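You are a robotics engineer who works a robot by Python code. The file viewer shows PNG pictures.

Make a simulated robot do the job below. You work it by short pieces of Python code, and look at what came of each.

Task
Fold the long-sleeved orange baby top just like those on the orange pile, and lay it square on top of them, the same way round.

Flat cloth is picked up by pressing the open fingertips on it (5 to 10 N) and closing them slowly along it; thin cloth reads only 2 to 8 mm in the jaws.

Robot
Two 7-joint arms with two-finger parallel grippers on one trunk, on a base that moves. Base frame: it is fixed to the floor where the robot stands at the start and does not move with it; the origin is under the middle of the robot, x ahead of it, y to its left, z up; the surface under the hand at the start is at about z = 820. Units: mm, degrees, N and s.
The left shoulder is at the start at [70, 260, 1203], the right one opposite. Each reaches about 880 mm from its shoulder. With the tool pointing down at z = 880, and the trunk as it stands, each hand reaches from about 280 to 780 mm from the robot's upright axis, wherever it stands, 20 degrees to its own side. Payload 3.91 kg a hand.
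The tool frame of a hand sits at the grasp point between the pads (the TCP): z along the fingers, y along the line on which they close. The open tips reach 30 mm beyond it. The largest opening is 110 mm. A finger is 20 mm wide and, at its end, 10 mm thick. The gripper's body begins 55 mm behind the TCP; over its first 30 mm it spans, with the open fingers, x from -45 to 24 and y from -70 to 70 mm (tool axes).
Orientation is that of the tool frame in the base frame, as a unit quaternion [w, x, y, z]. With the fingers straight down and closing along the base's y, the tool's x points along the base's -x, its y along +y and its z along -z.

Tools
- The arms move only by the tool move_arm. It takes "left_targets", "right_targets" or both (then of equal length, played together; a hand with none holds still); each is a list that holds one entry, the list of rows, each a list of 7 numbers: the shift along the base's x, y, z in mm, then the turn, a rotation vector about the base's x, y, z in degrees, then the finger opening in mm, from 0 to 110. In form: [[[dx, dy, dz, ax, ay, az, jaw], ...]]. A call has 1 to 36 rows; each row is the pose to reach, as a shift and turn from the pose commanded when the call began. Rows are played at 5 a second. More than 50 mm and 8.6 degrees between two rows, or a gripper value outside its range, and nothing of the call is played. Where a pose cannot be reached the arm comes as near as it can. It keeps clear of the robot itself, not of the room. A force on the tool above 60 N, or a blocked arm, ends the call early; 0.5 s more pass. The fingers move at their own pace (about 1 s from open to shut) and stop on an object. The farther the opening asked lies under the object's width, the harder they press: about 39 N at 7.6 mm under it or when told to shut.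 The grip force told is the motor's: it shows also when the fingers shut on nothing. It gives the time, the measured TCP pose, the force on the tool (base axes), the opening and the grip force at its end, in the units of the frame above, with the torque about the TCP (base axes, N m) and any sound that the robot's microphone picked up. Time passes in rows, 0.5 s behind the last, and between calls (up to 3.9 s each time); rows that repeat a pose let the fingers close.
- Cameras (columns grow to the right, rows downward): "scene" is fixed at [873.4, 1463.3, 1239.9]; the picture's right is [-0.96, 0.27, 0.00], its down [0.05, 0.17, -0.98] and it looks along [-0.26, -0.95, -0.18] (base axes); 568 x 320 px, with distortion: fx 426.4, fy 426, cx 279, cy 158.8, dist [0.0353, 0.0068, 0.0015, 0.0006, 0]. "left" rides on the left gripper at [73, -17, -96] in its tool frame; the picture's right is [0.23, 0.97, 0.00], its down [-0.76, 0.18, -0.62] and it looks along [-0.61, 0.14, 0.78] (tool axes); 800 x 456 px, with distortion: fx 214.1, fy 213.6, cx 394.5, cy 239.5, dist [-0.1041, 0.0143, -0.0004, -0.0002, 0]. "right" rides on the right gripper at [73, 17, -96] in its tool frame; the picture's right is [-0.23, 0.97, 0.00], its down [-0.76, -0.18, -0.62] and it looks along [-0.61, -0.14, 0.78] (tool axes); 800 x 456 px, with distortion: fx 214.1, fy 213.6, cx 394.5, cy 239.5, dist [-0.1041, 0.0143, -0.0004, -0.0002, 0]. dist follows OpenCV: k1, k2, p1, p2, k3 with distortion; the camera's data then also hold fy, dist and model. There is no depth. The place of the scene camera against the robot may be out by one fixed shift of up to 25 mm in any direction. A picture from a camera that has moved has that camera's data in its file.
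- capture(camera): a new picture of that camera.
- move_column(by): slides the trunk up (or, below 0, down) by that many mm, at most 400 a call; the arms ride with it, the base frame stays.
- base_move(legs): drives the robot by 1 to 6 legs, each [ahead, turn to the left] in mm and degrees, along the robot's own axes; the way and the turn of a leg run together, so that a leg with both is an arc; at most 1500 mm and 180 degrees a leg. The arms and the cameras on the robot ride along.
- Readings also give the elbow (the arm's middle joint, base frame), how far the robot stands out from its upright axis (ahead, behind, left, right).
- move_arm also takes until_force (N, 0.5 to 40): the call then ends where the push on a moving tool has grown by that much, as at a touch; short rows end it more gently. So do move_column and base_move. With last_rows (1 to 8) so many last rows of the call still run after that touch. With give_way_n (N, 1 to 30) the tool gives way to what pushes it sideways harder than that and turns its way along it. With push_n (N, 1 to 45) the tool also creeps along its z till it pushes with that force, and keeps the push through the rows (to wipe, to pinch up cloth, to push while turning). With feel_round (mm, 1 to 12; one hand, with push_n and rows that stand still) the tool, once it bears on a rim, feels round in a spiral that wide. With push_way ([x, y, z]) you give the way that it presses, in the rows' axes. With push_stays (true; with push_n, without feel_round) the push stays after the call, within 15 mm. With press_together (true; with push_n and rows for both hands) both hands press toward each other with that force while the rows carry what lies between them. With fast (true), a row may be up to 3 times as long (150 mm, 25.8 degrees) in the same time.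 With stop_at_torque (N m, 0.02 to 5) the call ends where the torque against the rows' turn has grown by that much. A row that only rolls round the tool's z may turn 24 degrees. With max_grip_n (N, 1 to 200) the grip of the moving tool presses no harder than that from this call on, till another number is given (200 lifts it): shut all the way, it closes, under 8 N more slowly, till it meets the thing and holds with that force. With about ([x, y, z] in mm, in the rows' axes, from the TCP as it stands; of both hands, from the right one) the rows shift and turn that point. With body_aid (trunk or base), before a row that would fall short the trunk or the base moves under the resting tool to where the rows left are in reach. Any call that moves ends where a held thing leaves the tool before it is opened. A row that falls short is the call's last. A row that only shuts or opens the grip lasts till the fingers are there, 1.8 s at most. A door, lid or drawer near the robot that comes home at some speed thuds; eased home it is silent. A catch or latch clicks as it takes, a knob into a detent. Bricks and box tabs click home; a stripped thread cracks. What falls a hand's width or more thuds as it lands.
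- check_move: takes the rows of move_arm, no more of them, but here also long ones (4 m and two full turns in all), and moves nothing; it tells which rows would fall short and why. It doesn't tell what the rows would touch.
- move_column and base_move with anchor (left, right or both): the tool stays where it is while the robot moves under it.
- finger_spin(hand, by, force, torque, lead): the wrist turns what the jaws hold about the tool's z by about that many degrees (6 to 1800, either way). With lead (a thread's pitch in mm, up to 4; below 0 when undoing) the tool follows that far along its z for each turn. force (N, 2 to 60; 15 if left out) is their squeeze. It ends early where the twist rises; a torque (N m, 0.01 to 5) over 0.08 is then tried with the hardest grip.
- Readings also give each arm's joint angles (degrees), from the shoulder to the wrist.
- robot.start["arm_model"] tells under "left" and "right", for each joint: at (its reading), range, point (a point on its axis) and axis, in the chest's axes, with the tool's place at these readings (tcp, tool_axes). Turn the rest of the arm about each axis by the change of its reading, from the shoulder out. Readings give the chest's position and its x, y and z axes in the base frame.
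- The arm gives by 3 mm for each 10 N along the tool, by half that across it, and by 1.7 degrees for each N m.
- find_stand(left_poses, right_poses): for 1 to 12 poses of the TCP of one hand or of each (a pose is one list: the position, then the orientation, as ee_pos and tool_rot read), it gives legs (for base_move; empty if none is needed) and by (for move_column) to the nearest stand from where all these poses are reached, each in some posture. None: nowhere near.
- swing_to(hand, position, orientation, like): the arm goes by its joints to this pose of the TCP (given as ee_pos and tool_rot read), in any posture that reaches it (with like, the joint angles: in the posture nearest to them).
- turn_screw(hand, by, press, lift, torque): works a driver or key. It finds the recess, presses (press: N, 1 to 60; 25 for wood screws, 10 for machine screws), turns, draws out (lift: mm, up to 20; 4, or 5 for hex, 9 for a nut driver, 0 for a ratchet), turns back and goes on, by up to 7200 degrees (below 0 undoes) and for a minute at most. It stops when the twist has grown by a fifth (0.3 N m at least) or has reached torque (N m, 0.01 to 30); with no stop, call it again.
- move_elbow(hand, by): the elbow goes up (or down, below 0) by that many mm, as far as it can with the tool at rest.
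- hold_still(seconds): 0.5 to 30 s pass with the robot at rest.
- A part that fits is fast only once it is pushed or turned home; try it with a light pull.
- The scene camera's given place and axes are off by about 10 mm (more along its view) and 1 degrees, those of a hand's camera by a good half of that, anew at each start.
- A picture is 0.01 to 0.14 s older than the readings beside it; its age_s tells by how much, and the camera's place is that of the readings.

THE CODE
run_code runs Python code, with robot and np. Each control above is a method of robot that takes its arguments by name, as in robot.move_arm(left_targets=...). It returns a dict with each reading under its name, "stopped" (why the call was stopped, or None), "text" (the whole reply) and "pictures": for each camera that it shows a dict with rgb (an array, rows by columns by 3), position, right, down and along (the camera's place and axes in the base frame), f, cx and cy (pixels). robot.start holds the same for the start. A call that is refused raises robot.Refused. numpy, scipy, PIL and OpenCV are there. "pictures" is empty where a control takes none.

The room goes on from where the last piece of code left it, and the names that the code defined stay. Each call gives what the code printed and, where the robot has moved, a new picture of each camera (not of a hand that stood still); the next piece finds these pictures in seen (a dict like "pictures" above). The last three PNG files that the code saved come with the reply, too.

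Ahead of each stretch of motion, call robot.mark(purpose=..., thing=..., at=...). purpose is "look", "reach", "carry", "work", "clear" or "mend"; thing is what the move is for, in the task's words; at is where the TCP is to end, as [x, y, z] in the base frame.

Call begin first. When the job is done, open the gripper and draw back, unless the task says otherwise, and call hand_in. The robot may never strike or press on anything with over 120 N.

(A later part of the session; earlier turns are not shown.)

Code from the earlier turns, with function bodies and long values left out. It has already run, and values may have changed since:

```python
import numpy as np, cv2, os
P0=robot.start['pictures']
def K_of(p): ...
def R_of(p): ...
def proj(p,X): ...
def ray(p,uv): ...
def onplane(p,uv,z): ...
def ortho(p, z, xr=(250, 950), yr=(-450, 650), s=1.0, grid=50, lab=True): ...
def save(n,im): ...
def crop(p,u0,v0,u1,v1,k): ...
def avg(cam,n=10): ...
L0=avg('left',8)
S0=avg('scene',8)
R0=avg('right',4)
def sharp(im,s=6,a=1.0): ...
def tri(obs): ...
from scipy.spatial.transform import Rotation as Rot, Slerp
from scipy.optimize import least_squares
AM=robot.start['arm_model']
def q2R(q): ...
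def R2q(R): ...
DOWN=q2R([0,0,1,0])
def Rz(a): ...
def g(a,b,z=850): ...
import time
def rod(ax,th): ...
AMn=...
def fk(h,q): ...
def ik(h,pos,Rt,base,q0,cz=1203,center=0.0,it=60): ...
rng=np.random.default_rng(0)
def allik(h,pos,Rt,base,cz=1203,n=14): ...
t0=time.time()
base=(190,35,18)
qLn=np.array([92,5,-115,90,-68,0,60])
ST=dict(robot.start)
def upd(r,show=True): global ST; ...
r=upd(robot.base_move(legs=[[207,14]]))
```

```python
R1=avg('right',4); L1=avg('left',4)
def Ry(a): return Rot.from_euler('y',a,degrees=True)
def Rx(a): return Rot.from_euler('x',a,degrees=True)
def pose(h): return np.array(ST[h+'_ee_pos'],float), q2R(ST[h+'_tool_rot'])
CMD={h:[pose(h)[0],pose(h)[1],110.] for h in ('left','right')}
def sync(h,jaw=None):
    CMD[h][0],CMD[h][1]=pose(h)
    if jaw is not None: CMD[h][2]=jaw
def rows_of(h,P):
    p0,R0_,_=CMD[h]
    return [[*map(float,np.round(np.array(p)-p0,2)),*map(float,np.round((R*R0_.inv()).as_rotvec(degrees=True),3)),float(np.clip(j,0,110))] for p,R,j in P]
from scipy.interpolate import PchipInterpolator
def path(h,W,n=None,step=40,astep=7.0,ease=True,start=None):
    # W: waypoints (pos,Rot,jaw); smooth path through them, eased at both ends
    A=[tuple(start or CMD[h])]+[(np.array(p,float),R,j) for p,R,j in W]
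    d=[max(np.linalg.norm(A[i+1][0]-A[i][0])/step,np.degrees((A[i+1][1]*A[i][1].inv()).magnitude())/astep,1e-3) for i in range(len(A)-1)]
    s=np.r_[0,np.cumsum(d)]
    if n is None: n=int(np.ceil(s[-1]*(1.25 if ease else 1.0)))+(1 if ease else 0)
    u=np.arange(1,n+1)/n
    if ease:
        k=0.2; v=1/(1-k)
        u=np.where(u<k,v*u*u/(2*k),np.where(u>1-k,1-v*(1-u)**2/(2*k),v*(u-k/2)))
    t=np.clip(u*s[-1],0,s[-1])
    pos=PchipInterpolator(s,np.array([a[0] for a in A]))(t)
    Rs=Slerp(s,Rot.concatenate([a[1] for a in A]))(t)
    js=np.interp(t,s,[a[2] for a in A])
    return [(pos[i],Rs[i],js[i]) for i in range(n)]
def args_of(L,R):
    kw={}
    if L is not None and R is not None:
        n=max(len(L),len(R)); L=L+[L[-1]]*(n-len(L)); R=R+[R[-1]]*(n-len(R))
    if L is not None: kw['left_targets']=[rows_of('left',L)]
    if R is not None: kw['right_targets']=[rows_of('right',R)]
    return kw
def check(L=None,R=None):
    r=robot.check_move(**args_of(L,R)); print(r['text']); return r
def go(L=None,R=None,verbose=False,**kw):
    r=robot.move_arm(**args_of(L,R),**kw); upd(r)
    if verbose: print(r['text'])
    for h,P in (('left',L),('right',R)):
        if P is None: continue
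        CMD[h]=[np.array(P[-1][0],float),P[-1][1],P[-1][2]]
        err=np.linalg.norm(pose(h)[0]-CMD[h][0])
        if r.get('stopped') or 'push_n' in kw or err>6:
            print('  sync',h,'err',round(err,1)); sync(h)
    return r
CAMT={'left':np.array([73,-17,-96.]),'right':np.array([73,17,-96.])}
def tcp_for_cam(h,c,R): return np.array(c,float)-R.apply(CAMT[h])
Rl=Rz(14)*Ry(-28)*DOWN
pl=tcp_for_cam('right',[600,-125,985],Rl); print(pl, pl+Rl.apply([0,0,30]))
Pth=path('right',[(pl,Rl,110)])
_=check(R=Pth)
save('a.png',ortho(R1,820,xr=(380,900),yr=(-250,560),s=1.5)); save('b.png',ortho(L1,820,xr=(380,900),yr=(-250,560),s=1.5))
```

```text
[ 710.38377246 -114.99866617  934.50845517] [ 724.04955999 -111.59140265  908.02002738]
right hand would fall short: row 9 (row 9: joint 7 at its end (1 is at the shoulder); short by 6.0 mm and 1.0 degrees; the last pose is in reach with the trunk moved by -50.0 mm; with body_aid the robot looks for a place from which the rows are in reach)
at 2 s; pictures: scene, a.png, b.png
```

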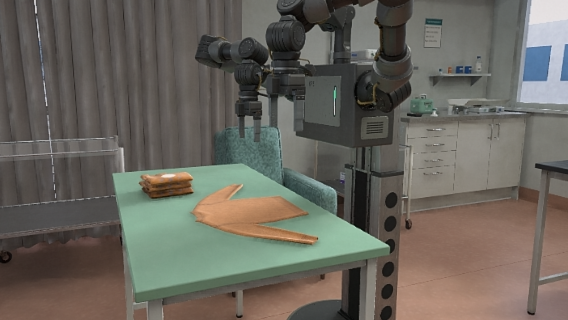

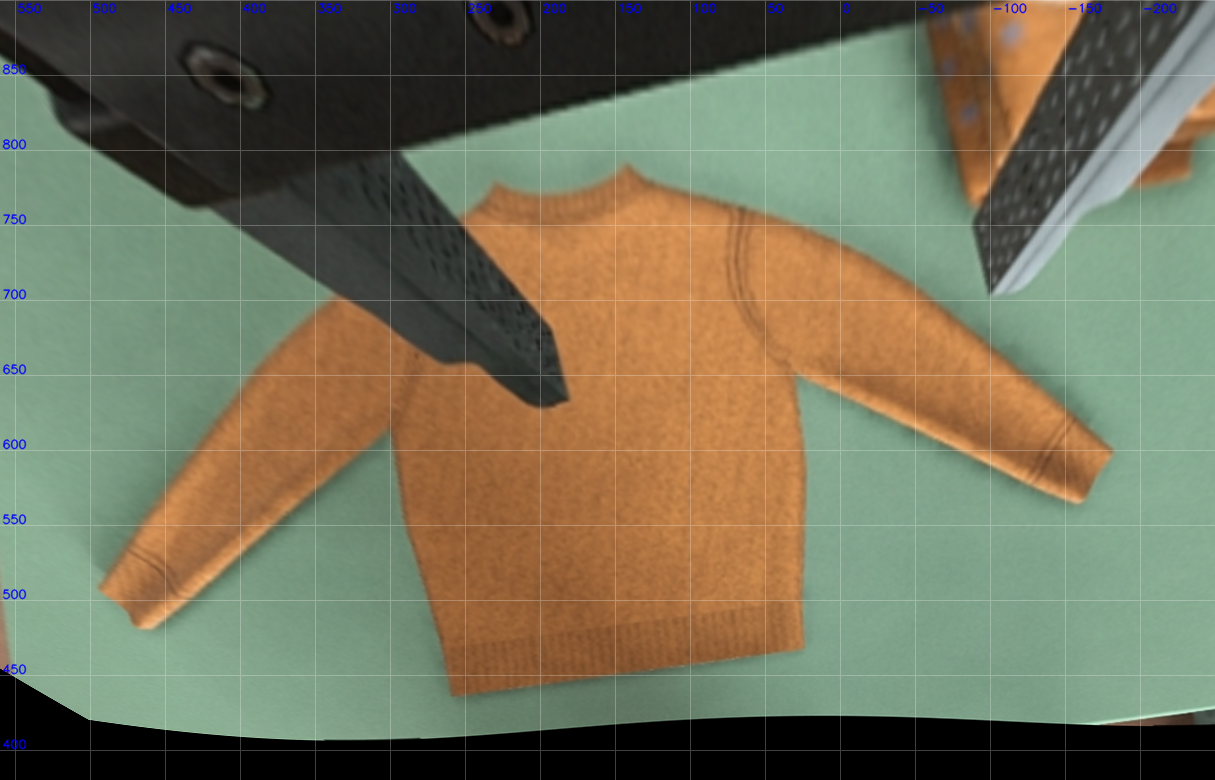

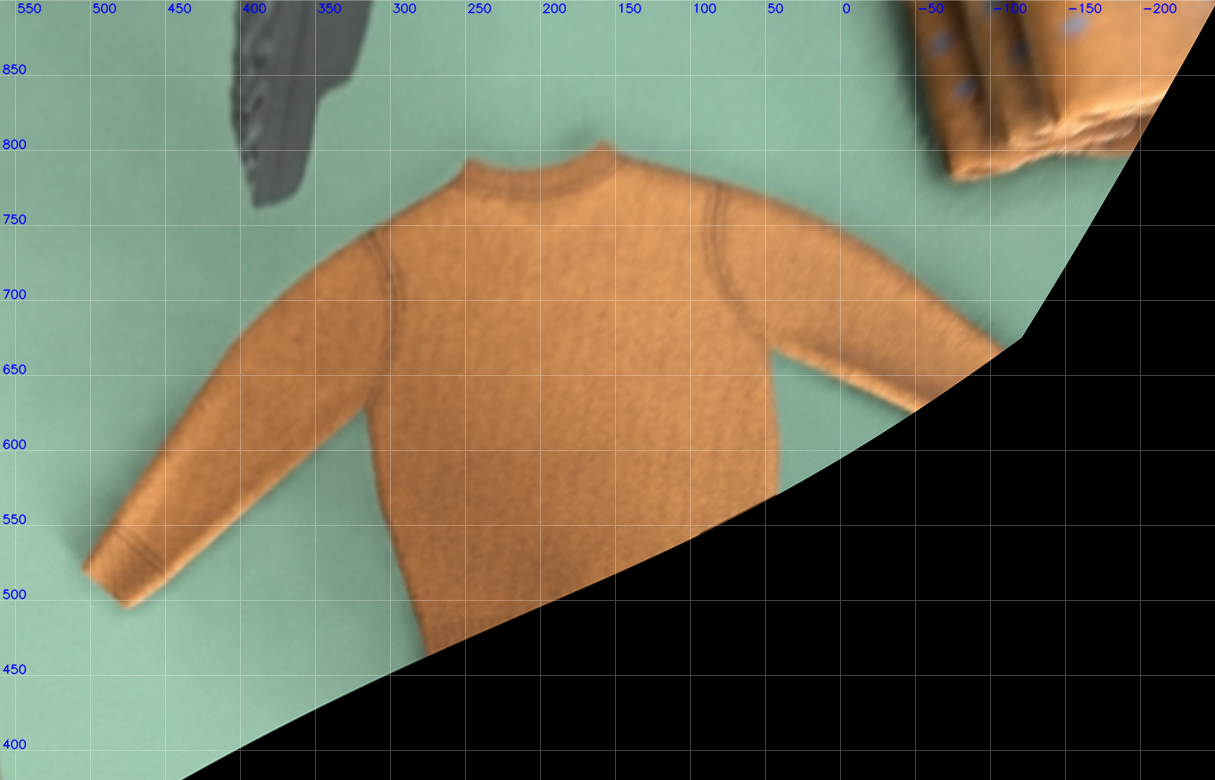

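```python
Rl=Rz(0)*Ry(-28)*DOWN
pl=tcp_for_cam('right',[610,-95,985],Rl); print(pl, pl+Rl.apply([0,0,30]))
Pth=path('right',[(pl,Rl,110)])
c=check(R=Pth)
if 'short' not in c['text']:
    robot.mark(purpose='look',thing='orange pile',at=list(map(float,pl)))
    r=go(R=Pth)
    R2=avg('right',5)
    save('a.png',crop(R2,280,100,600,280,4))
```

```text
[ 719.52444431 -112.          934.50845517] [ 733.60859119 -112.          908.02002738]
every row is in reach
stopped: None t 3.9
  left [574.5, 459.1, 1144.9] [0.0, -0.124, 0.992, 0.0] F [-0.2, -0.1, 0.1] w 109.9 gf 0.1 q [-31.5, 146.0, 37.3, 112.1, -61.1, 37.4, 155.6]
  right [722.3, -110.7, 933.6] [0.239, -0.001, 0.971, -0.001] F [0.2, 0.6, 0.3] w 109.9 gf 0.0 q [107.9, 29.7, -124.3, 133.3, -72.8, -30.4, -154.7]
at 4 s; pictures: scene, right, a.png
```

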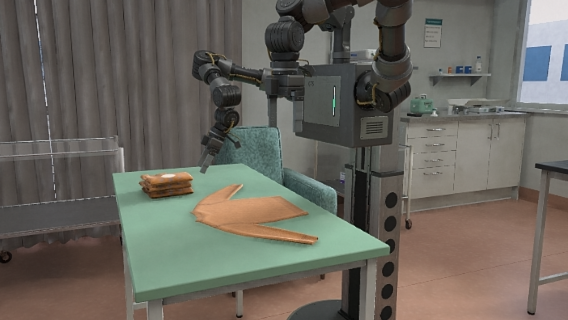

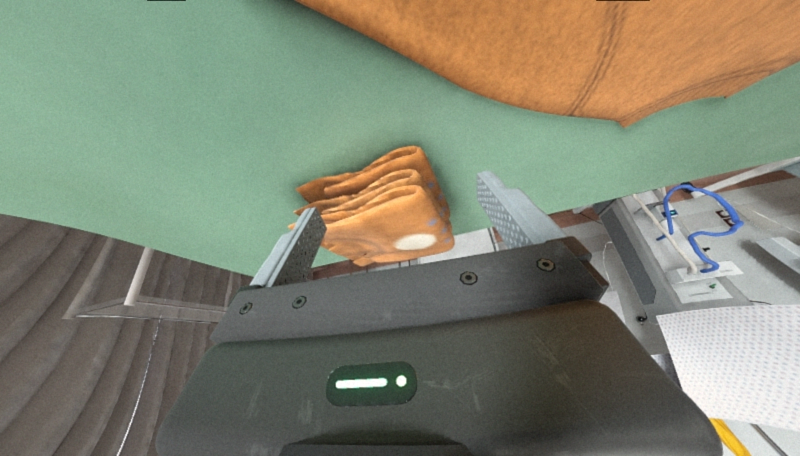

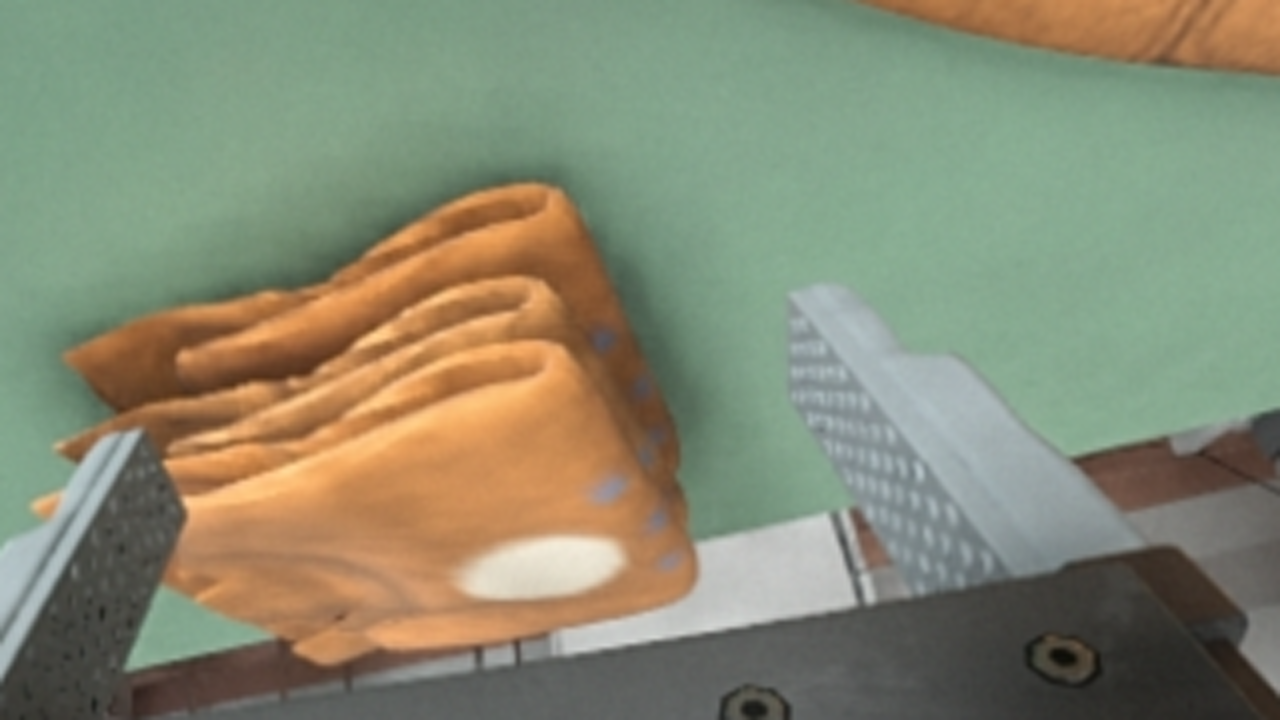

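```python
sync('right'); sync('left')
BASE=(ST['chest position'][0],ST['chest position'][1],np.degrees(np.arctan2(ST['chest axes'][0][1],ST['chest axes'][0][0]))); print(BASE)
CAMR={h:(R_of(P0[h])@q2R(robot.start[h+'_tool_rot']).as_matrix()) for h in ('left','right')}
def fake(h,p,R):
    d=dict(P0[h]); M=CAMR[h]@R.as_matrix().T
    d['position']=np.array(p)+R.apply(CAMT[h]); d['right'],d['down'],d['along']=M
    return d
box=np.array([[775,-185,825],[930,-165,825],[755,-45,825],[905,-20,825],[785,-185,890],[930,-165,890],[765,-50,900],[905,-25,900]])
for c,R in [([840,-270,1030],Rz(-5)*Rx(20)*DOWN),([820,-280,1010],Rz(-5)*Rx(25)*Ry(-10)*DOWN),([800,-270,1010],Rz(-10)*Rx(20)*Ry(-15)*DOWN)]:
    p=tcp_for_cam('right',c,R)
    print(p.round(0),[ (p+R.apply([0,s*60,30])).round(0) for s in (-1,1)])
    print(proj(fake('right',p,R),box).round(0).tolist())
    check(R=path('right',[(p,R,110)]))
v=cv2.rotate(sharp(crop(R2,285,135,465,275,7),8,0.8),cv2.ROTATE_180); save('a.png',v)
```

```text
(197.8, 24.6, np.float64(14.211336134744059))
[ 914. -260.  934.] [array([ 910., -306.,  885.]), array([ 920., -193.,  926.])]
[[377.0, -32.0], [444.0, 156.0], [548.0, -150.0], [546.0, 90.0], [420.0, -79.0], [484.0, 173.0], [1113.0, -980.0], [613.0, 94.0]]
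right hand would fall short: row 3, 4, 5, 6, 7, 8, 9 (row 3: joint 7 at its end (1 is at the shoulder); short by 31.0 mm and 4.0 degrees; another posture of the arm reaches the last pose; with body_aid the robot looks for a place from which the rows are in reach)
[ 910. -269.  929.] [array([ 911., -311.,  876.]), array([ 921., -202.,  927.])]
[[366.0, -97.0], [440.0, 136.0], [678.0, -572.0], [540.0, 61.0], [442.0, -189.0], [487.0, 158.0], [4085.0, -6114.0], [610.0, 69.0]]
right hand would fall short: row 3, 4, 5, 6, 7, 8, 9 (row 3: joint 7 at its end (1 is at the shoulder); short by 29.0 mm and 4.0 degrees; another posture of the arm reaches the last pose; with body_aid the robot looks for a place from which the rows are in reach)
[ 896. -277.  935.] [array([ 895., -325.,  887.]), array([ 915., -213.,  928.])]
[[375.0, -134.0], [459.0, 121.0], [2277.0, -4779.0], [572.0, 30.0], [461.0, -228.0], [504.0, 148.0], [156957.0, -253315.0], [659.0, 37.0]]
right hand would fall short: row 3, 4, 5, 6, 7, 8, 9 (row 3: joint 7 at its end (1 is at the shoulder); short by 19.0 mm and 2.0 degrees; another posture of the arm reaches the last pose; with body_aid the robot looks for a place from which the rows are in reach)
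at 4 s; pictures: scene, a.png
```

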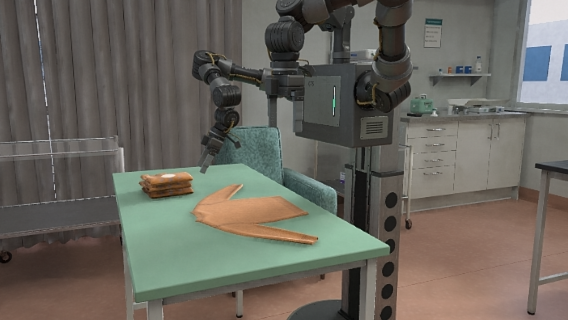

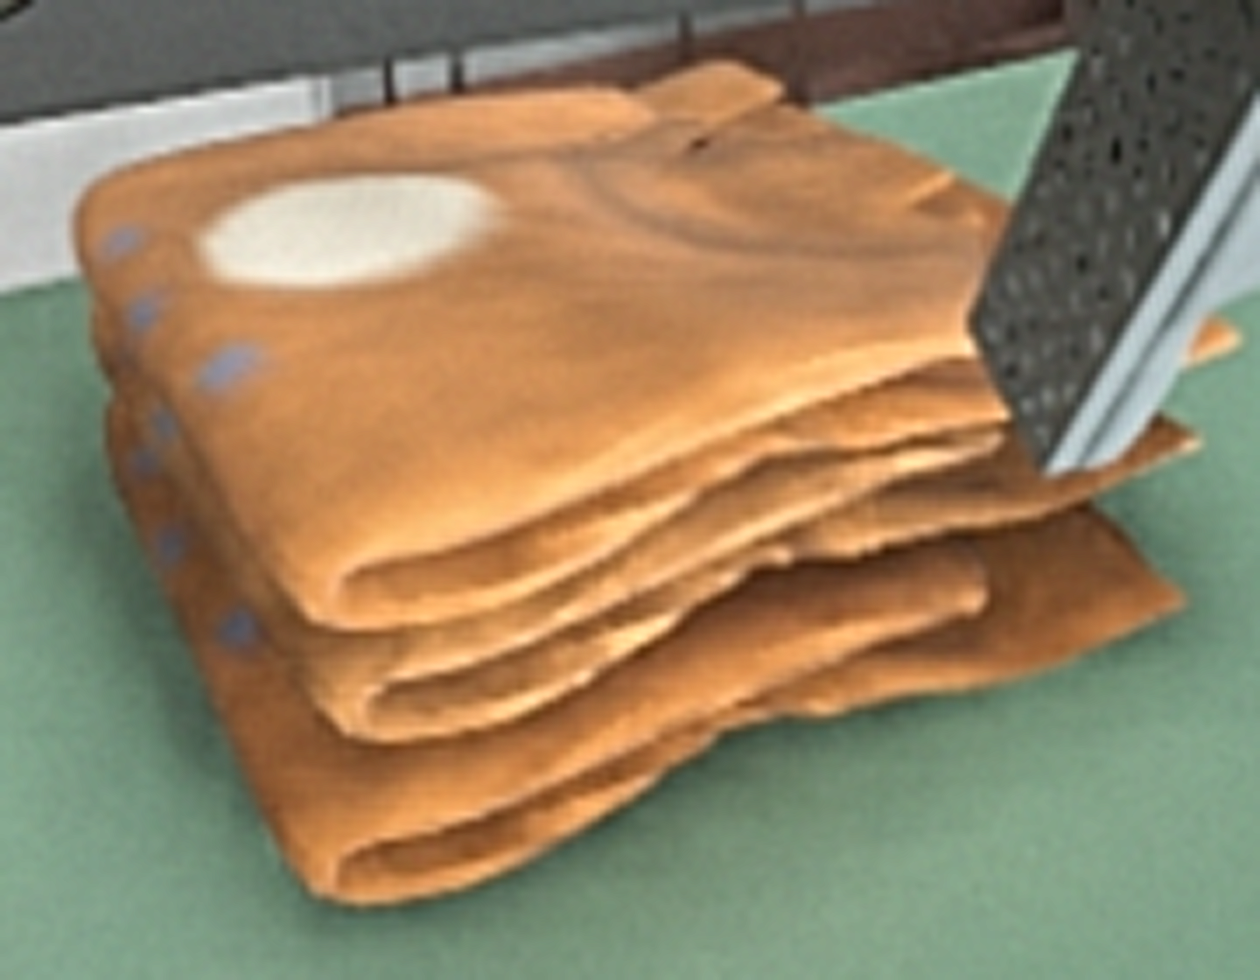

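```python
mask=np.zeros((456,800),np.uint8)
cv2.fillPoly(mask,[np.array([(0,455),(155,455),(160,400),(215,340),(235,290),(255,280),(300,212),(320,205),(330,230),(312,275),(505,245),(475,205),(475,168),(525,188),(565,238),(610,280),(720,420),(720,455)])],1)
maskR=cv2.dilate(mask,np.ones((9,9),np.uint8))
samp=np.array([[x,y+(x-780)*0.15,z] for x in (775,815,855,895,925) for y in (-195,-150,-100,-50) for z in (825,895) if z>850 or y<-190])
qcur=np.array(ST['right_joint angles']); res=[]
for i in range(5000):
    c=np.array([rng.uniform(720,850),rng.uniform(-300,-170),rng.uniform(990,1090)])
    e=(rng.uniform(-30,10),rng.uniform(-10,25),rng.uniform(-25,15))
    R=Rz(e[0])*Rx(e[1])*Ry(e[2])*DOWN; p=tcp_for_cam('right',c,R)
    if min((p+R.apply([0,s*60,30]))[2] for s in (-1,1))<905 or (p+R.apply([0,60,30]))[2]<940: continue
    uv=proj(fake('right',p,R),samp)
    if uv[:,1].min()<12 or uv[:,0].max()>770 or uv[:,0].min()<20 or uv[:,1].max()>400: continue
    occ=maskR[uv[:,1].astype(int),uv[:,0].astype(int)].sum()
    if occ>0: continue
    q,er,el=ik('right',p,R,BASE,qcur,it=20)
    if er>1 or q[6]<-168: continue
    res.append((np.linalg.norm(c-[850,-150,880])+0.6*c[1],c.round(0),np.round(e),p.round(0),q))
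res.sort(key=lambda t:t[0])
for t in res[:8]: print(t)
```

```text
at 4 s; pictures: none, as the robot has not moved
```

```python
mask=np.zeros((456,800),np.uint8)
cv2.fillPoly(mask,[np.array([(0,455),(155,455),(160,400),(215,340),(235,290),(340,270),(370,195),(410,188),(440,255),(565,238),(610,280),(720,420),(720,455)])],1)
maskR=cv2.dilate(mask,np.ones((7,7),np.uint8))
res=[]; cnt=np.zeros(4,int)
for i in range(9000):
    c=np.array([rng.uniform(700,850),rng.uniform(-300,-150),rng.uniform(990,1120)])
    e=(rng.uniform(-35,15),rng.uniform(-15,25),rng.uniform(-30,15))
    R=Rz(e[0])*Rx(e[1])*Ry(e[2])*DOWN; p=tcp_for_cam('right',c,R)
    if (p+R.apply([0,0,30]))[2]<930: continue
    cnt[0]+=1
    uv=proj(fake('right',p,R),samp)
    if uv[:,1].min()<8 or uv[:,0].max()>770 or uv[:,0].min()<20 or uv[:,1].max()>400: continue
    cnt[1]+=1
    occ=maskR[uv[:,1].astype(int),uv[:,0].astype(int)].sum()
    if occ>1: continue
    cnt[2]+=1
    q,er,el=ik('right',p,R,BASE,qcur,it=20)
    if er>1 or q[6]<-170: continue
    res.append((round(np.linalg.norm(c-[850,-150,880])+0.6*c[1]),occ,c.round(0),np.round(e),p.round(0),q))
res.sort(key=lambda t:t[0]); print(cnt,len(res))
for t in res[:10]: print(t)
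```

```text
[5380 1299  472    0] 5
(140, np.uint64(1), array([ 726., -156., 1078.]), array([-30.,  -1.,   2.]), array([ 777., -206.,  979.]), array([ 117,   45, -126,  104,  -70,   16, -170]))
(140, np.uint64(0), array([ 701., -166., 1067.]), array([-21.,   5., -13.]), array([ 784., -208.,  988.]), array([ 126,   45, -139,  117,  -57,    0, -170]))
(150, np.uint64(1), array([ 704., -160., 1078.]), array([-24.,  12., -10.]), array([ 785., -196.,  994.]), array([ 117,   53, -120,  116,  -66,   -1, -170]))
(155, np.uint64(0), array([ 732., -166., 1105.]), array([-31.,   6.,   0.]), array([ 790., -209., 1007.]), array([ 121,   49, -127,  106,  -66,   15, -170]))
(171, np.uint64(0), array([ 716., -174., 1119.]), array([-33.,  15.,  -1.]), array([ 783., -207., 1023.]), array([ 120,   57, -118,  112,  -67,   10, -168]))
at 4 s; pictures: none, as the robot has not moved
```

```python
mask=np.zeros((456,800),np.uint8)
cv2.fillPoly(mask,[np.array([(0,455),(155,455),(160,400),(215,340),(235,290),(315,272),(350,198),(435,182),(470,250),(565,238),(610,280),(720,420),(720,455)])],1)
maskR=cv2.dilate(mask,np.ones((7,7),np.uint8))
res=[]; cnt=np.zeros(4,int)
for i in range(9000):
    c=np.array([rng.uniform(840,960),rng.uniform(-310,-190),rng.uniform(1000,1090)])
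    e=(rng.uniform(-250,-175),rng.uniform(-25,15),rng.uniform(-25,15))
    R=Rz(e[0])*Rx(e[1])*Ry(e[2])*DOWN; p=tcp_for_cam('right',c,R)
    if (p+R.apply([0,0,30]))[2]<930: continue
    cnt[0]+=1
    uv=proj(fake('right',p,R),samp)
    if uv[:,1].min()<8 or uv[:,0].max()>770 or uv[:,0].min()<20 or uv[:,1].max()>400: continue
    cnt[1]+=1
    occ=maskR[uv[:,1].astype(int),uv[:,0].astype(int)].sum()
    if occ>0: continue
    cnt[2]+=1
    q,er,el=ik('right',p,R,BASE,[105,30,-120,90,-65,0,10],it=20)
    if er>1 or q[6]<-170: continue
    res.append((round(np.linalg.norm(c-[850,-150,880])+0.9*c[1]),occ,c.round(0),np.round(e),p.round(0),q))
res.sort(key=lambda t:t[0]); print(cnt,len(res))
for t in res[:10]: print(t)
```

```text
[4778 3534  103    0] 90
(-56, np.uint64(0), array([ 867., -305., 1033.]), array([-206.,    1.,  -22.]), array([ 781., -246.,  971.]), array([ 110,   45, -126,   83,  -78,   38,  -17]))
(-51, np.uint64(0), array([ 881., -299., 1036.]), array([-213.,   15.,  -25.]), array([ 793., -239.,  977.]), array([ 111,   31, -141,   69,  -82,   53,  -17]))
(-46, np.uint64(0), array([ 840., -301., 1046.]), array([-196.,   -9.,   -7.]), array([ 768., -249.,  964.]), array([ 114,   57, -122,  103,  -68,   19,  -15]))
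(-44, np.uint64(0), array([ 854., -298., 1048.]), array([-212.,   -9.,  -18.]), array([ 785., -222.,  984.]), array([ 111,   53, -119,   93,  -70,   31,   -4]))
(-43, np.uint64(0), array([ 880., -307., 1050.]), array([-206.,   -5.,  -21.]), array([ 798., -242.,  988.]), array([ 112,   47, -125,   82,  -76,   38,  -19]))
(-42, np.uint64(0), array([ 876., -302., 1051.]), array([-203.,   -2.,  -23.]), array([ 787., -245.,  991.]), array([ 113,   45, -127,   81,  -79,   41,  -23]))
(-42, np.uint64(0), array([ 867., -310., 1054.]), array([-204.,   -7.,  -19.]), array([ 786., -246.,  989.]), array([ 113,   51, -123,   88,  -74,   35,  -18]))
(-41, np.uint64(0), array([ 874., -291., 1048.]), array([-212.,    9.,  -22.]), array([ 789., -230.,  985.]), array([ 111,   37, -131,   76,  -82,   43,  -12]))
(-37, np.uint64(0), array([ 844., -295., 1057.]), array([-211.,    3.,  -12.]), array([ 773., -236.,  976.]), array([ 113,   48, -122,   95,  -77,   25,    0]))
(-37, np.uint64(0), array([ 887., -251., 1035.]), array([-203.,   14.,  -22.]), array([ 792., -209.,  972.]), array([ 110,   28, -136,   73,  -82,   45,  -19]))
at 4 s; pictures: none, as the robot has not moved
```

```python
Rl=Rz(-203)*Ry(-17)*DOWN; pl=tcp_for_cam('right',[865,-285,1035],Rl); print(pl)
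Pth=path('right',[([740,-175,975],Rz(-70)*Ry(-12)*DOWN,85),([760,-215,980],Rz(-140)*Ry(-10)*DOWN,60),(pl,Rl,40)],astep=8.3)
print(len(Pth))
c=check(R=Pth)
if 'short' not in c['text']:
    robot.mark(purpose='look',thing='orange pile',at=list(map(float,pl)))
    r=go(R=Pth)
    R3=avg('right',6)
    uv=proj(R3,samp); u0,v0=(uv.min(0)-25).astype(int).clip(0); u1,v1=(uv.max(0)+25).astype(int)
    print(u0,v0,u1,v1)
    save('a.png',sharp(crop(R3,u0,v0,u1,v1,5),6,0.7))
    save('b.png',ortho(R3,890,xr=(720,980),yr=(-240,20),s=4))
```

```text
[ 781.5453188  -231.10746312  964.53787787]
32
right hand would fall short: row 26 (row 26: joint 3, 7 at its end (1 is at the shoulder); short by 4.0 mm and 189.0 degrees; another posture of the arm reaches the last pose; with body_aid the robot looks for a place from which the rows are in reach)
at 4 s; pictures: scene
```

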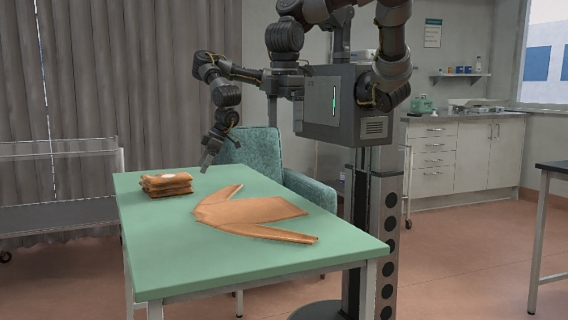

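```python
def rows_of(h,P):
    p0,R0_,_=CMD[h]; out=[]; prev=np.zeros(3)
    for p,R,j in P:
        v=(R*R0_.inv()).as_rotvec(degrees=True); n=np.linalg.norm(v)
        if n>1:
            v2=v-360*v/n
            if np.linalg.norm(v2-prev)<np.linalg.norm(v-prev): v=v2
        prev=v
        out.append([*map(float,np.round(np.array(p)-p0,2)),*map(float,np.round(v,3)),float(np.clip(j,0,110))])
    return out
c=check(R=Pth)
if 'short' not in c['text']:
    robot.mark(purpose='look',thing='orange pile',at=list(map(float,pl)))
    r=go(R=Pth)
    R3=avg('right',6)
    uv=proj(R3,samp); u0,v0=(uv.min(0)-25).astype(int).clip(0); u1,v1=(uv.max(0)+25).astype(int)
    print(u0,v0,u1,v1)
    save('a.png',sharp(crop(R3,u0,v0,u1,v1,5),6,0.7))
    save('b.png',ortho(R3,890,xr=(720,980),yr=(-240,20),s=4))
```

```text
every row is in reach
stopped: None t 10.6
  left [574.5, 458.8, 1144.9] [0.0, -0.124, 0.992, 0.0] F [-0.2, 0.0, 0.1] w 109.9 gf 0.1 q [-31.5, 146.0, 37.3, 112.1, -61.1, 37.4, 155.6]
  right [780.9, -230.6, 964.8] [-0.032, 0.969, -0.197, -0.146] F [-0.8, 0.7, -0.6] w 40.0 gf 0.0 q [109.7, 46.1, -122.5, 88.3, -76.3, 30.9, -13.8]
78 0 387 274
at 11 s; pictures: scene, right, a.png, b.png
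```

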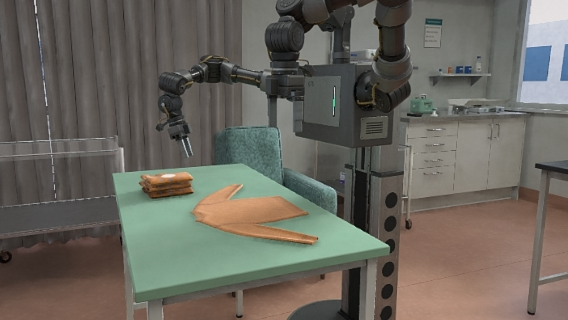

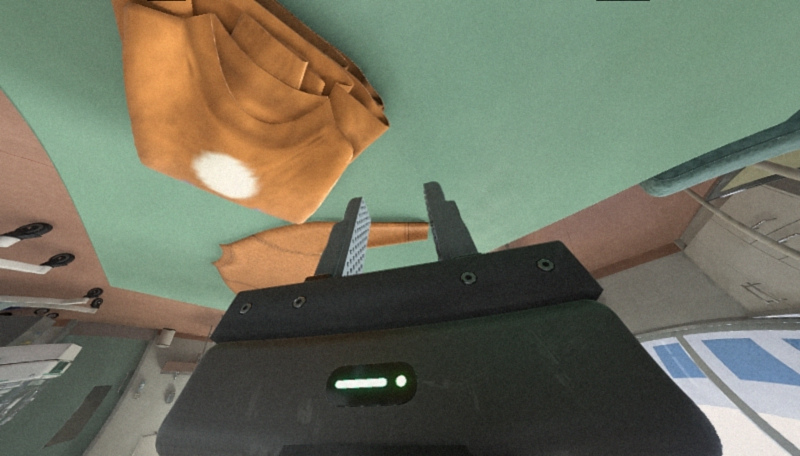

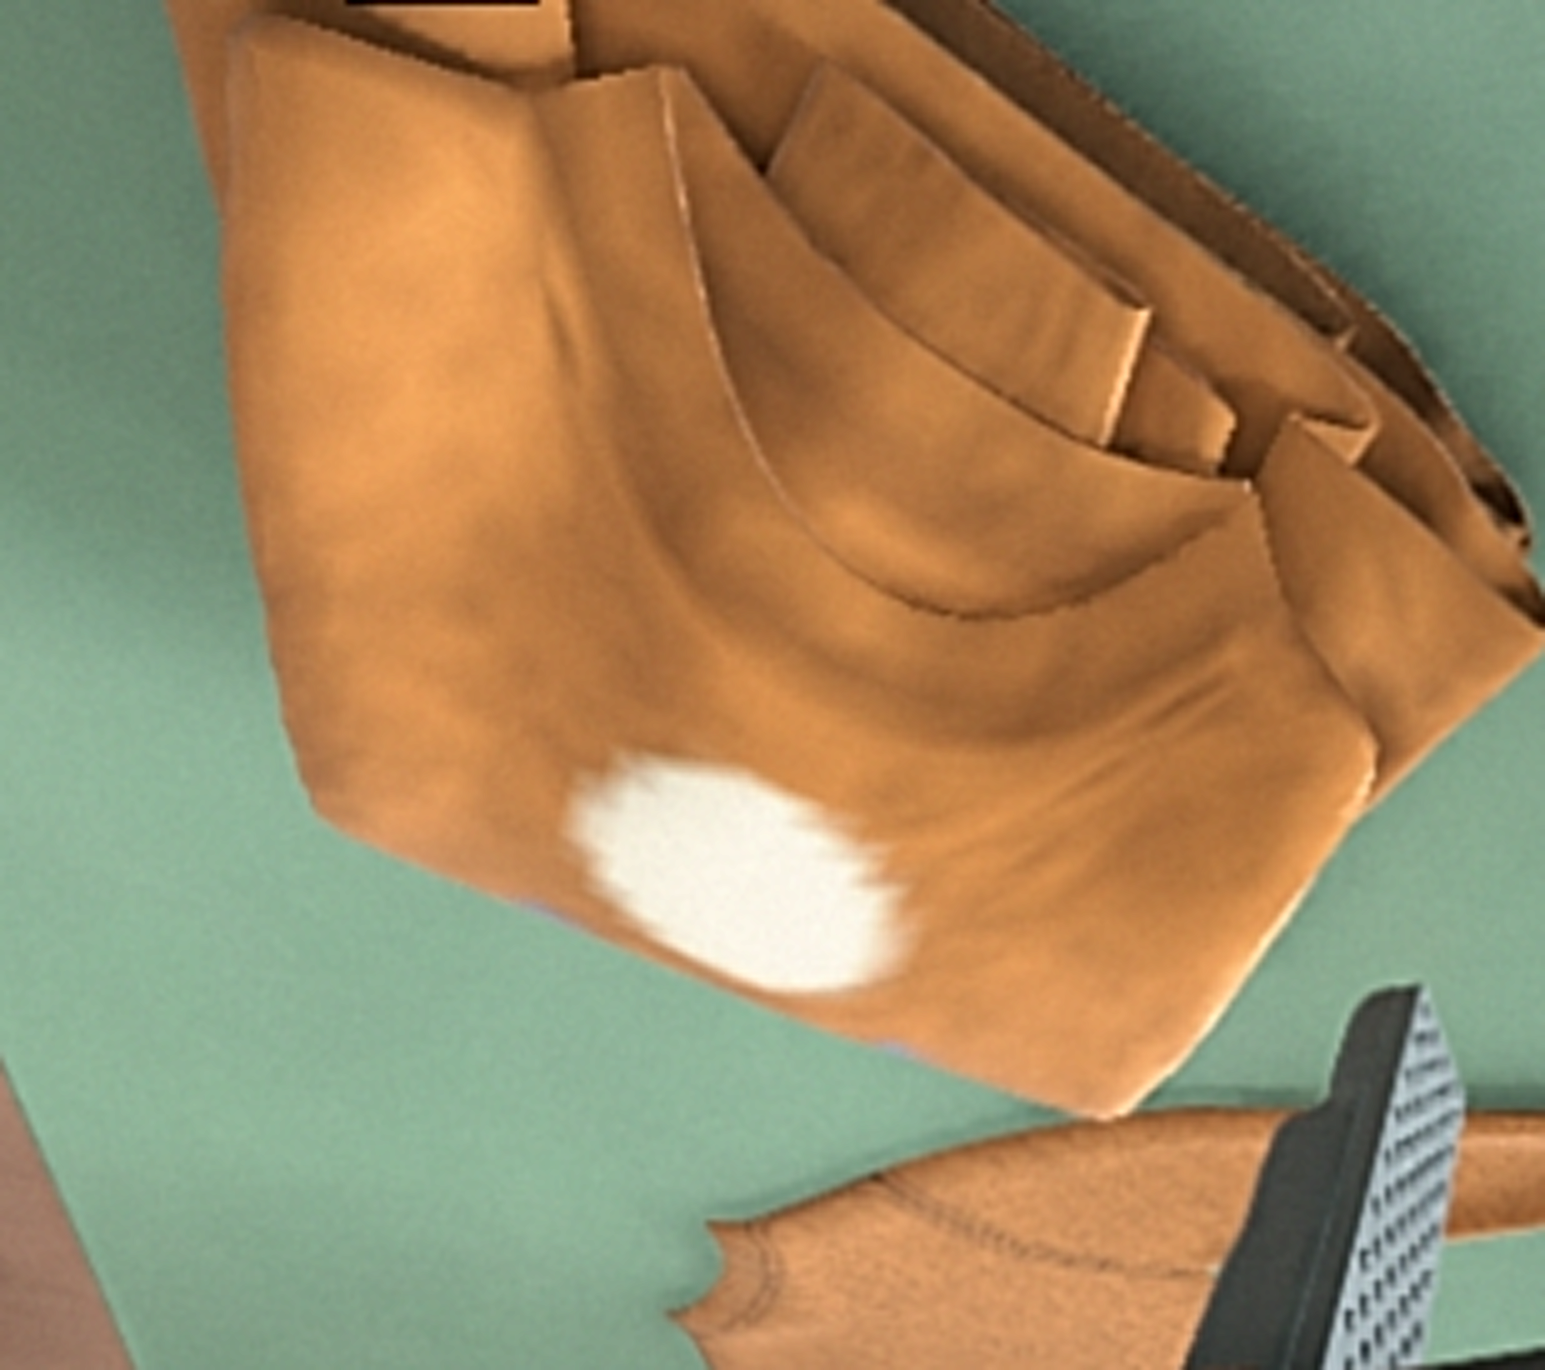

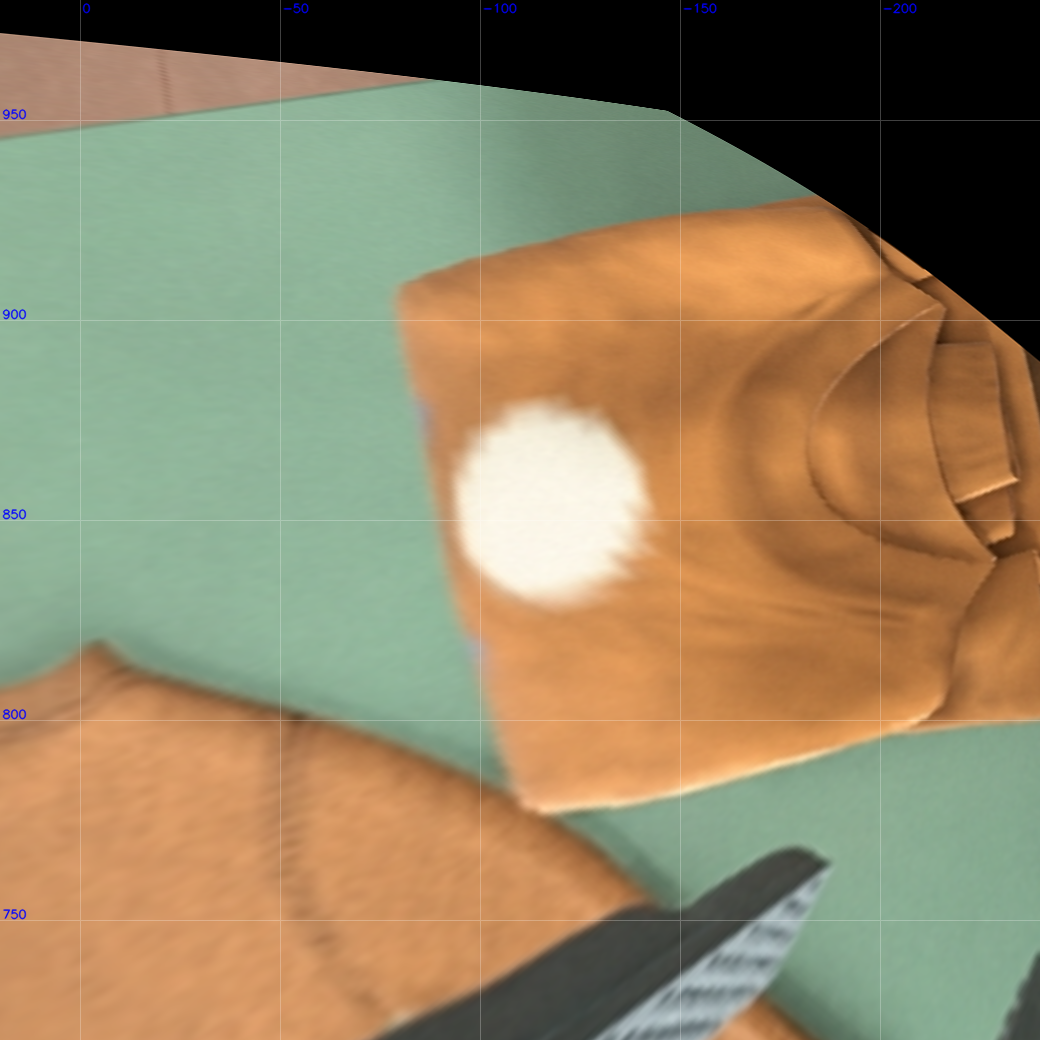

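```python
RD=q2R(robot.start['right_tool_rot']); 
def tips(h,p,w,pos,R): 
    X=np.array([[sx*10,sy*w/2,30] for sy in (-1,1) for sx in (1,-1)])
    return proj(p,np.array(pos)+R.apply(X))
ims=[]
for h,p,w,pos,R in (('right',R0,109.9,robot.start['right_ee_pos'],q2R(robot.start['right_tool_rot'])),('left',L0,109.9,robot.start['left_ee_pos'],q2R(robot.start['left_tool_rot'])),('right',R3,40,*pose('right'))):
    uv=tips(h,p,w,pos,R); print(h,uv.round(1).tolist())
    im=crop(p,280,160,540,270,5)
    for u,v in uv: cv2.circle(im,(int((u-280+.5)*5),int((v-160+.5)*5)),3,(255,0,0),-1)
    ims.append(im)
for i,im in enumerate(ims): save('abc'[i]+'.png',im)
```

```text
right [[314.8, 214.3], [326.6, 236.3], [476.3, 180.4], [476.5, 207.3]]
left [[314.3, 179.8], [314.0, 206.8], [475.7, 213.5], [464.0, 235.6]]
right [[361.6, 203.2], [370.5, 227.2], [421.3, 190.4], [425.9, 216.2]]
at 11 s; pictures: a.png, b.png, c.png
```

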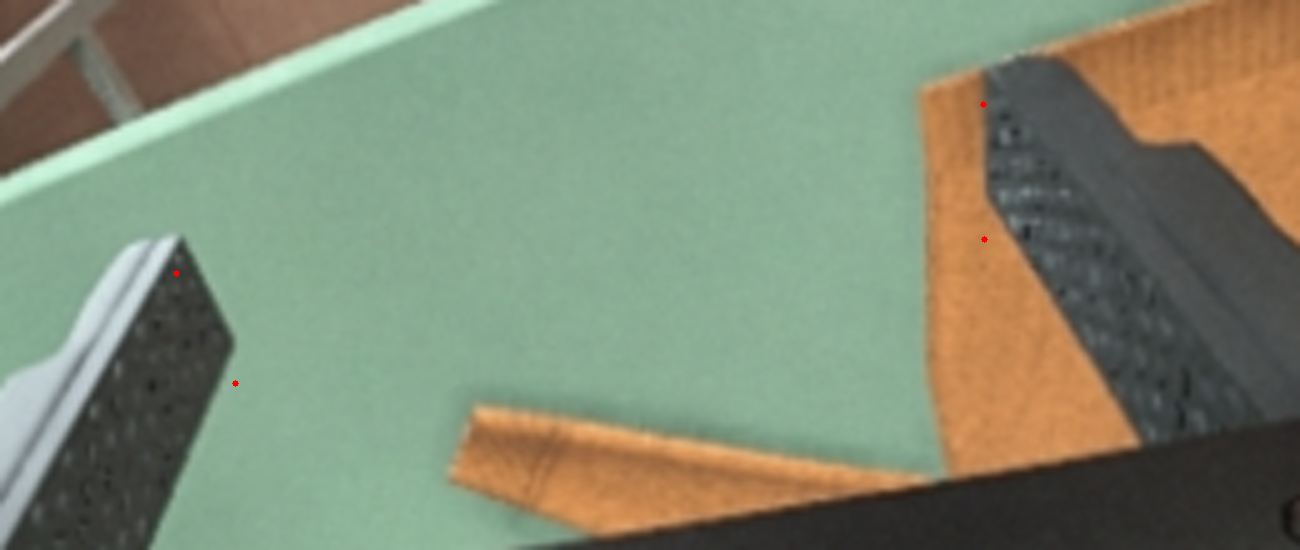

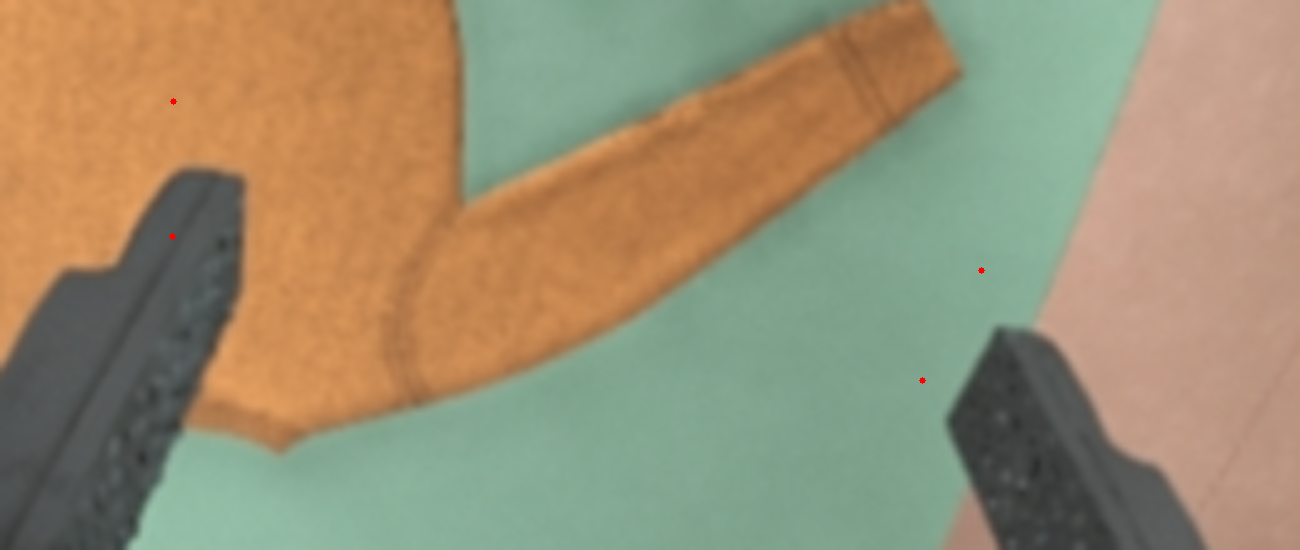

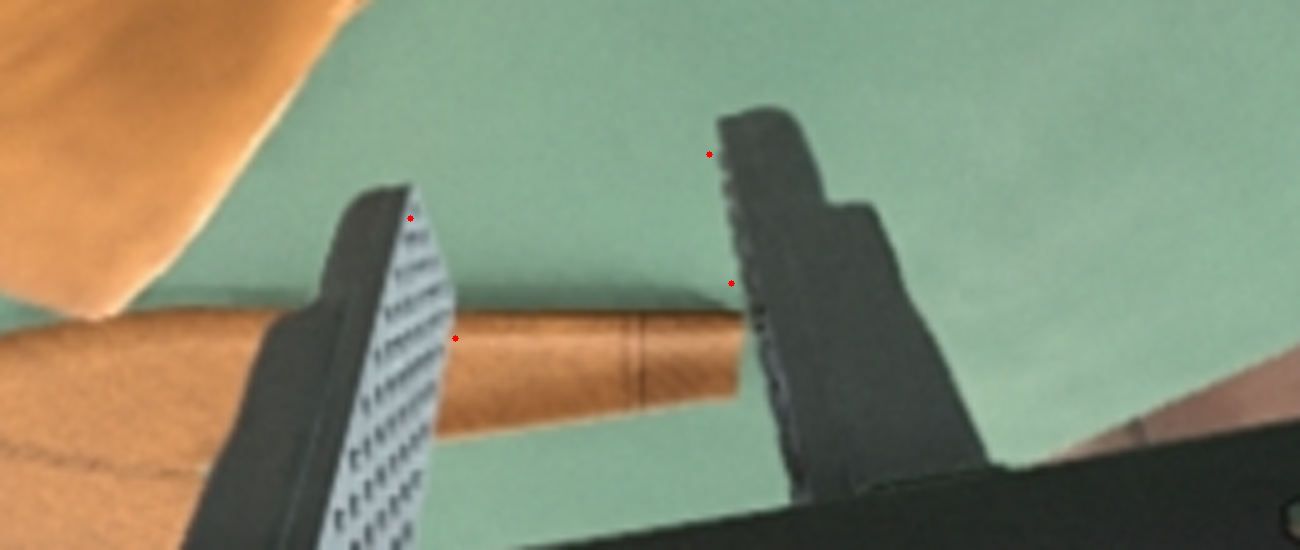

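```python
def o2uv(p,c,r,z,xr,yr,s): return proj(p,[[xr[1]-r/s,yr[1]-c/s,z]])[0]
OB=[]
def addo(name,p,h,pts,xr,yr,s,z=820,sig=1.0):
    for k,(c,r) in pts.items(): OB.append((k,name,h,p,o2uv(p,c,r,z,xr,yr,s),sig))
def addc(name,p,h,pts,u0=0,v0=0,k_=1,sig=1.0):
    for k,(c,r) in pts.items(): OB.append((k,name,h,p,np.array([u0+c/k_-.5*(k_>1),v0+r/k_-.5*(k_>1)]),sig))
addo('R1',R1,'right',dict(HL=(452,696),HR=(804,648),AL=(391,431),AR=(796,373),NL=(495,183),NR=(627,164),cRo=(1113,451),cRi=(1083,504),cLo=(98,588),SR=(742,207)),(380,900),(-250,560),1.5)
addo('L1',L1,'left',dict(AL=(364,407),AR=(769,348),NL=(470,158),NR=(603,141),cLo=(82,569),SR=(720,182),SL=(371,230)),(380,900),(-250,560),1.5)
addo('L0',L0,'left',dict(HL=(382,548),HR=(614,515),AL=(337,371),AR=(609,329),NL=(409,203),cRo=(824,380),cRi=(803,415),cLo=(147,477),T1=(103,668)),(250,1000),(-550,650),1)
addo('R0',R0,'right',dict(HL=(392,465),HR=(627,434),AL=(351,291),cRo=(834,299),cRi=(811,338),cLo=(156,391)),(250,900),(-550,650),1)
addc('L1',L1,'left',dict(T1=(525,15),T2=(396,277),patch=(66,156)),sig=1.5)
addc('R2',R2,'right',dict(patch=(541,568),d1=(608,490),d2=(657,520),d3=(670,561),h1=(32,507),h3=(63,358)),280,100,4)
addc('R2',R2,'right',dict(NR=(624,127),NL=(726,97),SR=(573,116)),sig=1.5)
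addc('R3',R3,'right',dict(patch=(735,877),NR=(707,1222),NL=(668,1315),SR=(878,1177),h1=(1553,630),d1=(895,1050),d3=(540,908)),78,0,5,sig=1.5)
addc('L0',L0,'left',dict(patch=(566,521),d1=(598,440),d2=(675,511),d3=(714,581),h1=(153,268),h3=(283,178)),130,200,8)
addc('S0',S0,'scene',dict(patch=(615,220),d1=(790,245),d2=(648,283),d3=(507,288)),130,162,16)
addc('S0',S0,'scene',dict(HL=(1131,350),HR=(958,245),AL=(822,415),AR=(652,268),NL=(455,398),NR=(423,346),cRi=(738,175),cLo=(1160,537),SL=(583,432),SR=(468,297)),120,155,6)
addc('S0',S0,'scene',dict(T1=(868,738),T2=(105,880)),100,0,3)
FO=[('right',[10,-54.95,30],(181,236)),('right',[-10,-54.95,30],(234,343)),('right',[10,54.95,30],(985,70)),('right',[-10,54.95,30],(987,193)),
    ('left',[10,-54.95,30],(244,180)),('left',[10,54.95,30],(999,328)),('left',[-10,54.95,30],(946,422)),
    ('right',[10,-20,30],(412,185)),('right',[-10,-20,30],(456,293)),('right',[10,20,30],(717,120))]
def corr(p,c):
    d=dict(p); M=R_of(p)
    d['position']=np.array(p['position'])+M.T@c[:3]
    d['right'],d['down'],d['along']=Rot.from_rotvec(c[3:],degrees=True).as_matrix()@M
    return d
def bundle():
    names=sorted({o[0] for o in OB}); H=['left','right','scene']
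    X0=np.array([tri([(o[3],o[4]) for o in OB if o[0]==n])[0] for n in names])
    flat=[names.index(n) for n in ('HL','HR','AL','AR','NL','NR','SL','SR')]; tab=[names.index(n) for n in ('T1','T2')]
    FK={h:fake(h,[0,0,0],Rot.identity()) for h in ('left','right')}
    def f(x):
        C=dict(zip(H,x[:18].reshape(3,6))); X=x[18:].reshape(-1,3); r=[]
        for k,nm,h,p,uv,sg in OB: r+=list((proj(corr(p,C[h]),X[names.index(k)])[0]-uv)/sg)
        for h,Xt,(c,rr) in FO: r+=list((proj(corr(FK[h],C[h]),Xt)[0]-[280+c/5-.5,160+rr/5-.5])/0.7)
        for h in H: r+=list(C[h][:3]/(15 if h=='scene' else 6))+list(C[h][3:]/(1 if h=='scene' else .7))
        r+=list((X[flat,2]-X[flat,2].mean())/1.5)+list((X[tab,2]-X[flat,2].mean()+3)/2)
        return np.array(r)
    s=least_squares(f,np.r_[np.zeros(18),X0.ravel()],loss='soft_l1')
    C=dict(zip(H,s.x[:18].reshape(3,6))); X=dict(zip(names,s.x[18:].reshape(-1,3)))
    print('rms',np.sqrt(np.mean(s.fun**2)))
    for i,o in enumerate(OB):
        e=s.fun[2*i:2*i+2]*o[5]
        if np.linalg.norm(e)>2: print('  big',o[0],o[1],e.round(1))
    for h in H: print(h,C[h].round(2))
    for n in names: print(n,X[n].round(1))
    return C,X
CAL,PT=bundle()
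```

```text
rms 0.5789456136500623
  big T2 L1 [-1.2  2.3]
  big SR R2 [-1.1 -1.8]
  big NL R3 [-1.7 -1.6]
left [-6.46 -5.79 -9.65 -0.55  0.21 -0.32]
right [-0.12  4.92 -0.59  0.08  0.01  0.19]
scene [ 2.51  3.43 -2.5   0.43  0.06  0.14]
AL [617.2 302.6 819.6]
AR [657.   29.6 820.2]
HL [439.  258.4 821.2]
HR [471.3  23.  820. ]
NL [784.7 230.5 820.1]
NR [796.1 142.4 820.7]
SL [734.6 298.9 820.9]
SR [766.8  65.8 822.2]
T1 [320.7 543.2 816.9]
T2 [935.1 632.8 817.7]
cLo [511.  493.6 822. ]
cRi [ 568.4 -163.   823.1]
cRo [ 604.2 -183.9  823.4]
d1 [813.9 -85.8 886.5]
d2 [847.2 -72.3 882.1]
d3 [876.6 -67.9 883.7]
h1 [ 790.7 -238.7  871.9]
h3 [ 787.9 -233.   824.7]
patch [ 853.6 -109.   888.6]
at 11 s; pictures: none, as the robot has not moved
```

```python
def cc(p,h): return corr(p,CAL[h])
R2c,R3c,L0c,L1c,S0c,R1c=cc(R2,'right'),cc(R3,'right'),cc(L0,'left'),cc(L1,'left'),cc(S0,'scene'),cc(R1,'right')
kw=dict(xr=(740,960),yr=(-260,-30),s=3,grid=20)
save('a.png',np.hstack([ortho(R3c,876,**kw),ortho(R2c,876,**kw)]))
save('b.png',np.hstack([ortho(L0c,876,**kw),ortho(L1c,876,**kw)]))
def cuv(c,r,u0,v0,k): return (u0+c/k-.5,v0+r/k-.5)
def rot7(c,r): return cuv(1260-c,980-r,285,135,7)
print('far shoulder',tri([(R3c,cuv(245,25,78,0,5)),(R2c,rot7(625,95)),(L0c,cuv(457,595,130,200,8))]))
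print('near shoulder',tri([(R3c,cuv(1378,750,78,0,5)),(L0c,cuv(243,315,130,200,8))]))
print('far hem',tri([(R2c,rot7(725,60)),(L0c,cuv(425,628,130,200,8))]))
print('near fold corner',tri([(R3c,cuv(1112,1115,78,0,5)),(R2c,rot7(300,585))]))
print('far fold corner',tri([(R3c,cuv(315,803,78,0,5)),(R2c,rot7(90,185))]))
print('bottom item near fold corner',onplane(R2c,[rot7(320,890)],826), 'far',onplane(L0c,[cuv(862,545,130,200,8)],826),'near',onplane(L0c,[cuv(655,195,130,200,8)],826))
```

```text
far shoulder (array([ 926.65190898, -179.77909213,  879.79101756]), [array([20.5,  8.4]), array([-0.4,  0.5]), array([0.9, 1.9])])
near shoulder (array([ 795.96209967, -204.88974337,  878.78857912]), [array([-1.1, -0.2]), array([-0.3, -0.2])])
far hem (array([ 953.27471037, -211.82940691,  873.63177649]), [array([ 0.3, -0.6]), array([-0.4,  0.3])])
near fold corner (array([767.17797609, -91.4562116 , 878.8576499 ]), [array([-0.5,  0.3]), array([-0.6, -0.4])])
far fold corner (array([911.84827586, -61.025145  , 882.6605222 ]), [array([-1.2,  0.9]), array([-0.5, -0.6])])
bottom item near fold corner [[769.25411354 -85.57381956 826.        ]] far [[916.67354663 -57.84076843 826.        ]] near [[763.47000395 -90.83256646 826.        ]]
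at 11 s; pictures: a.png, b.png
```

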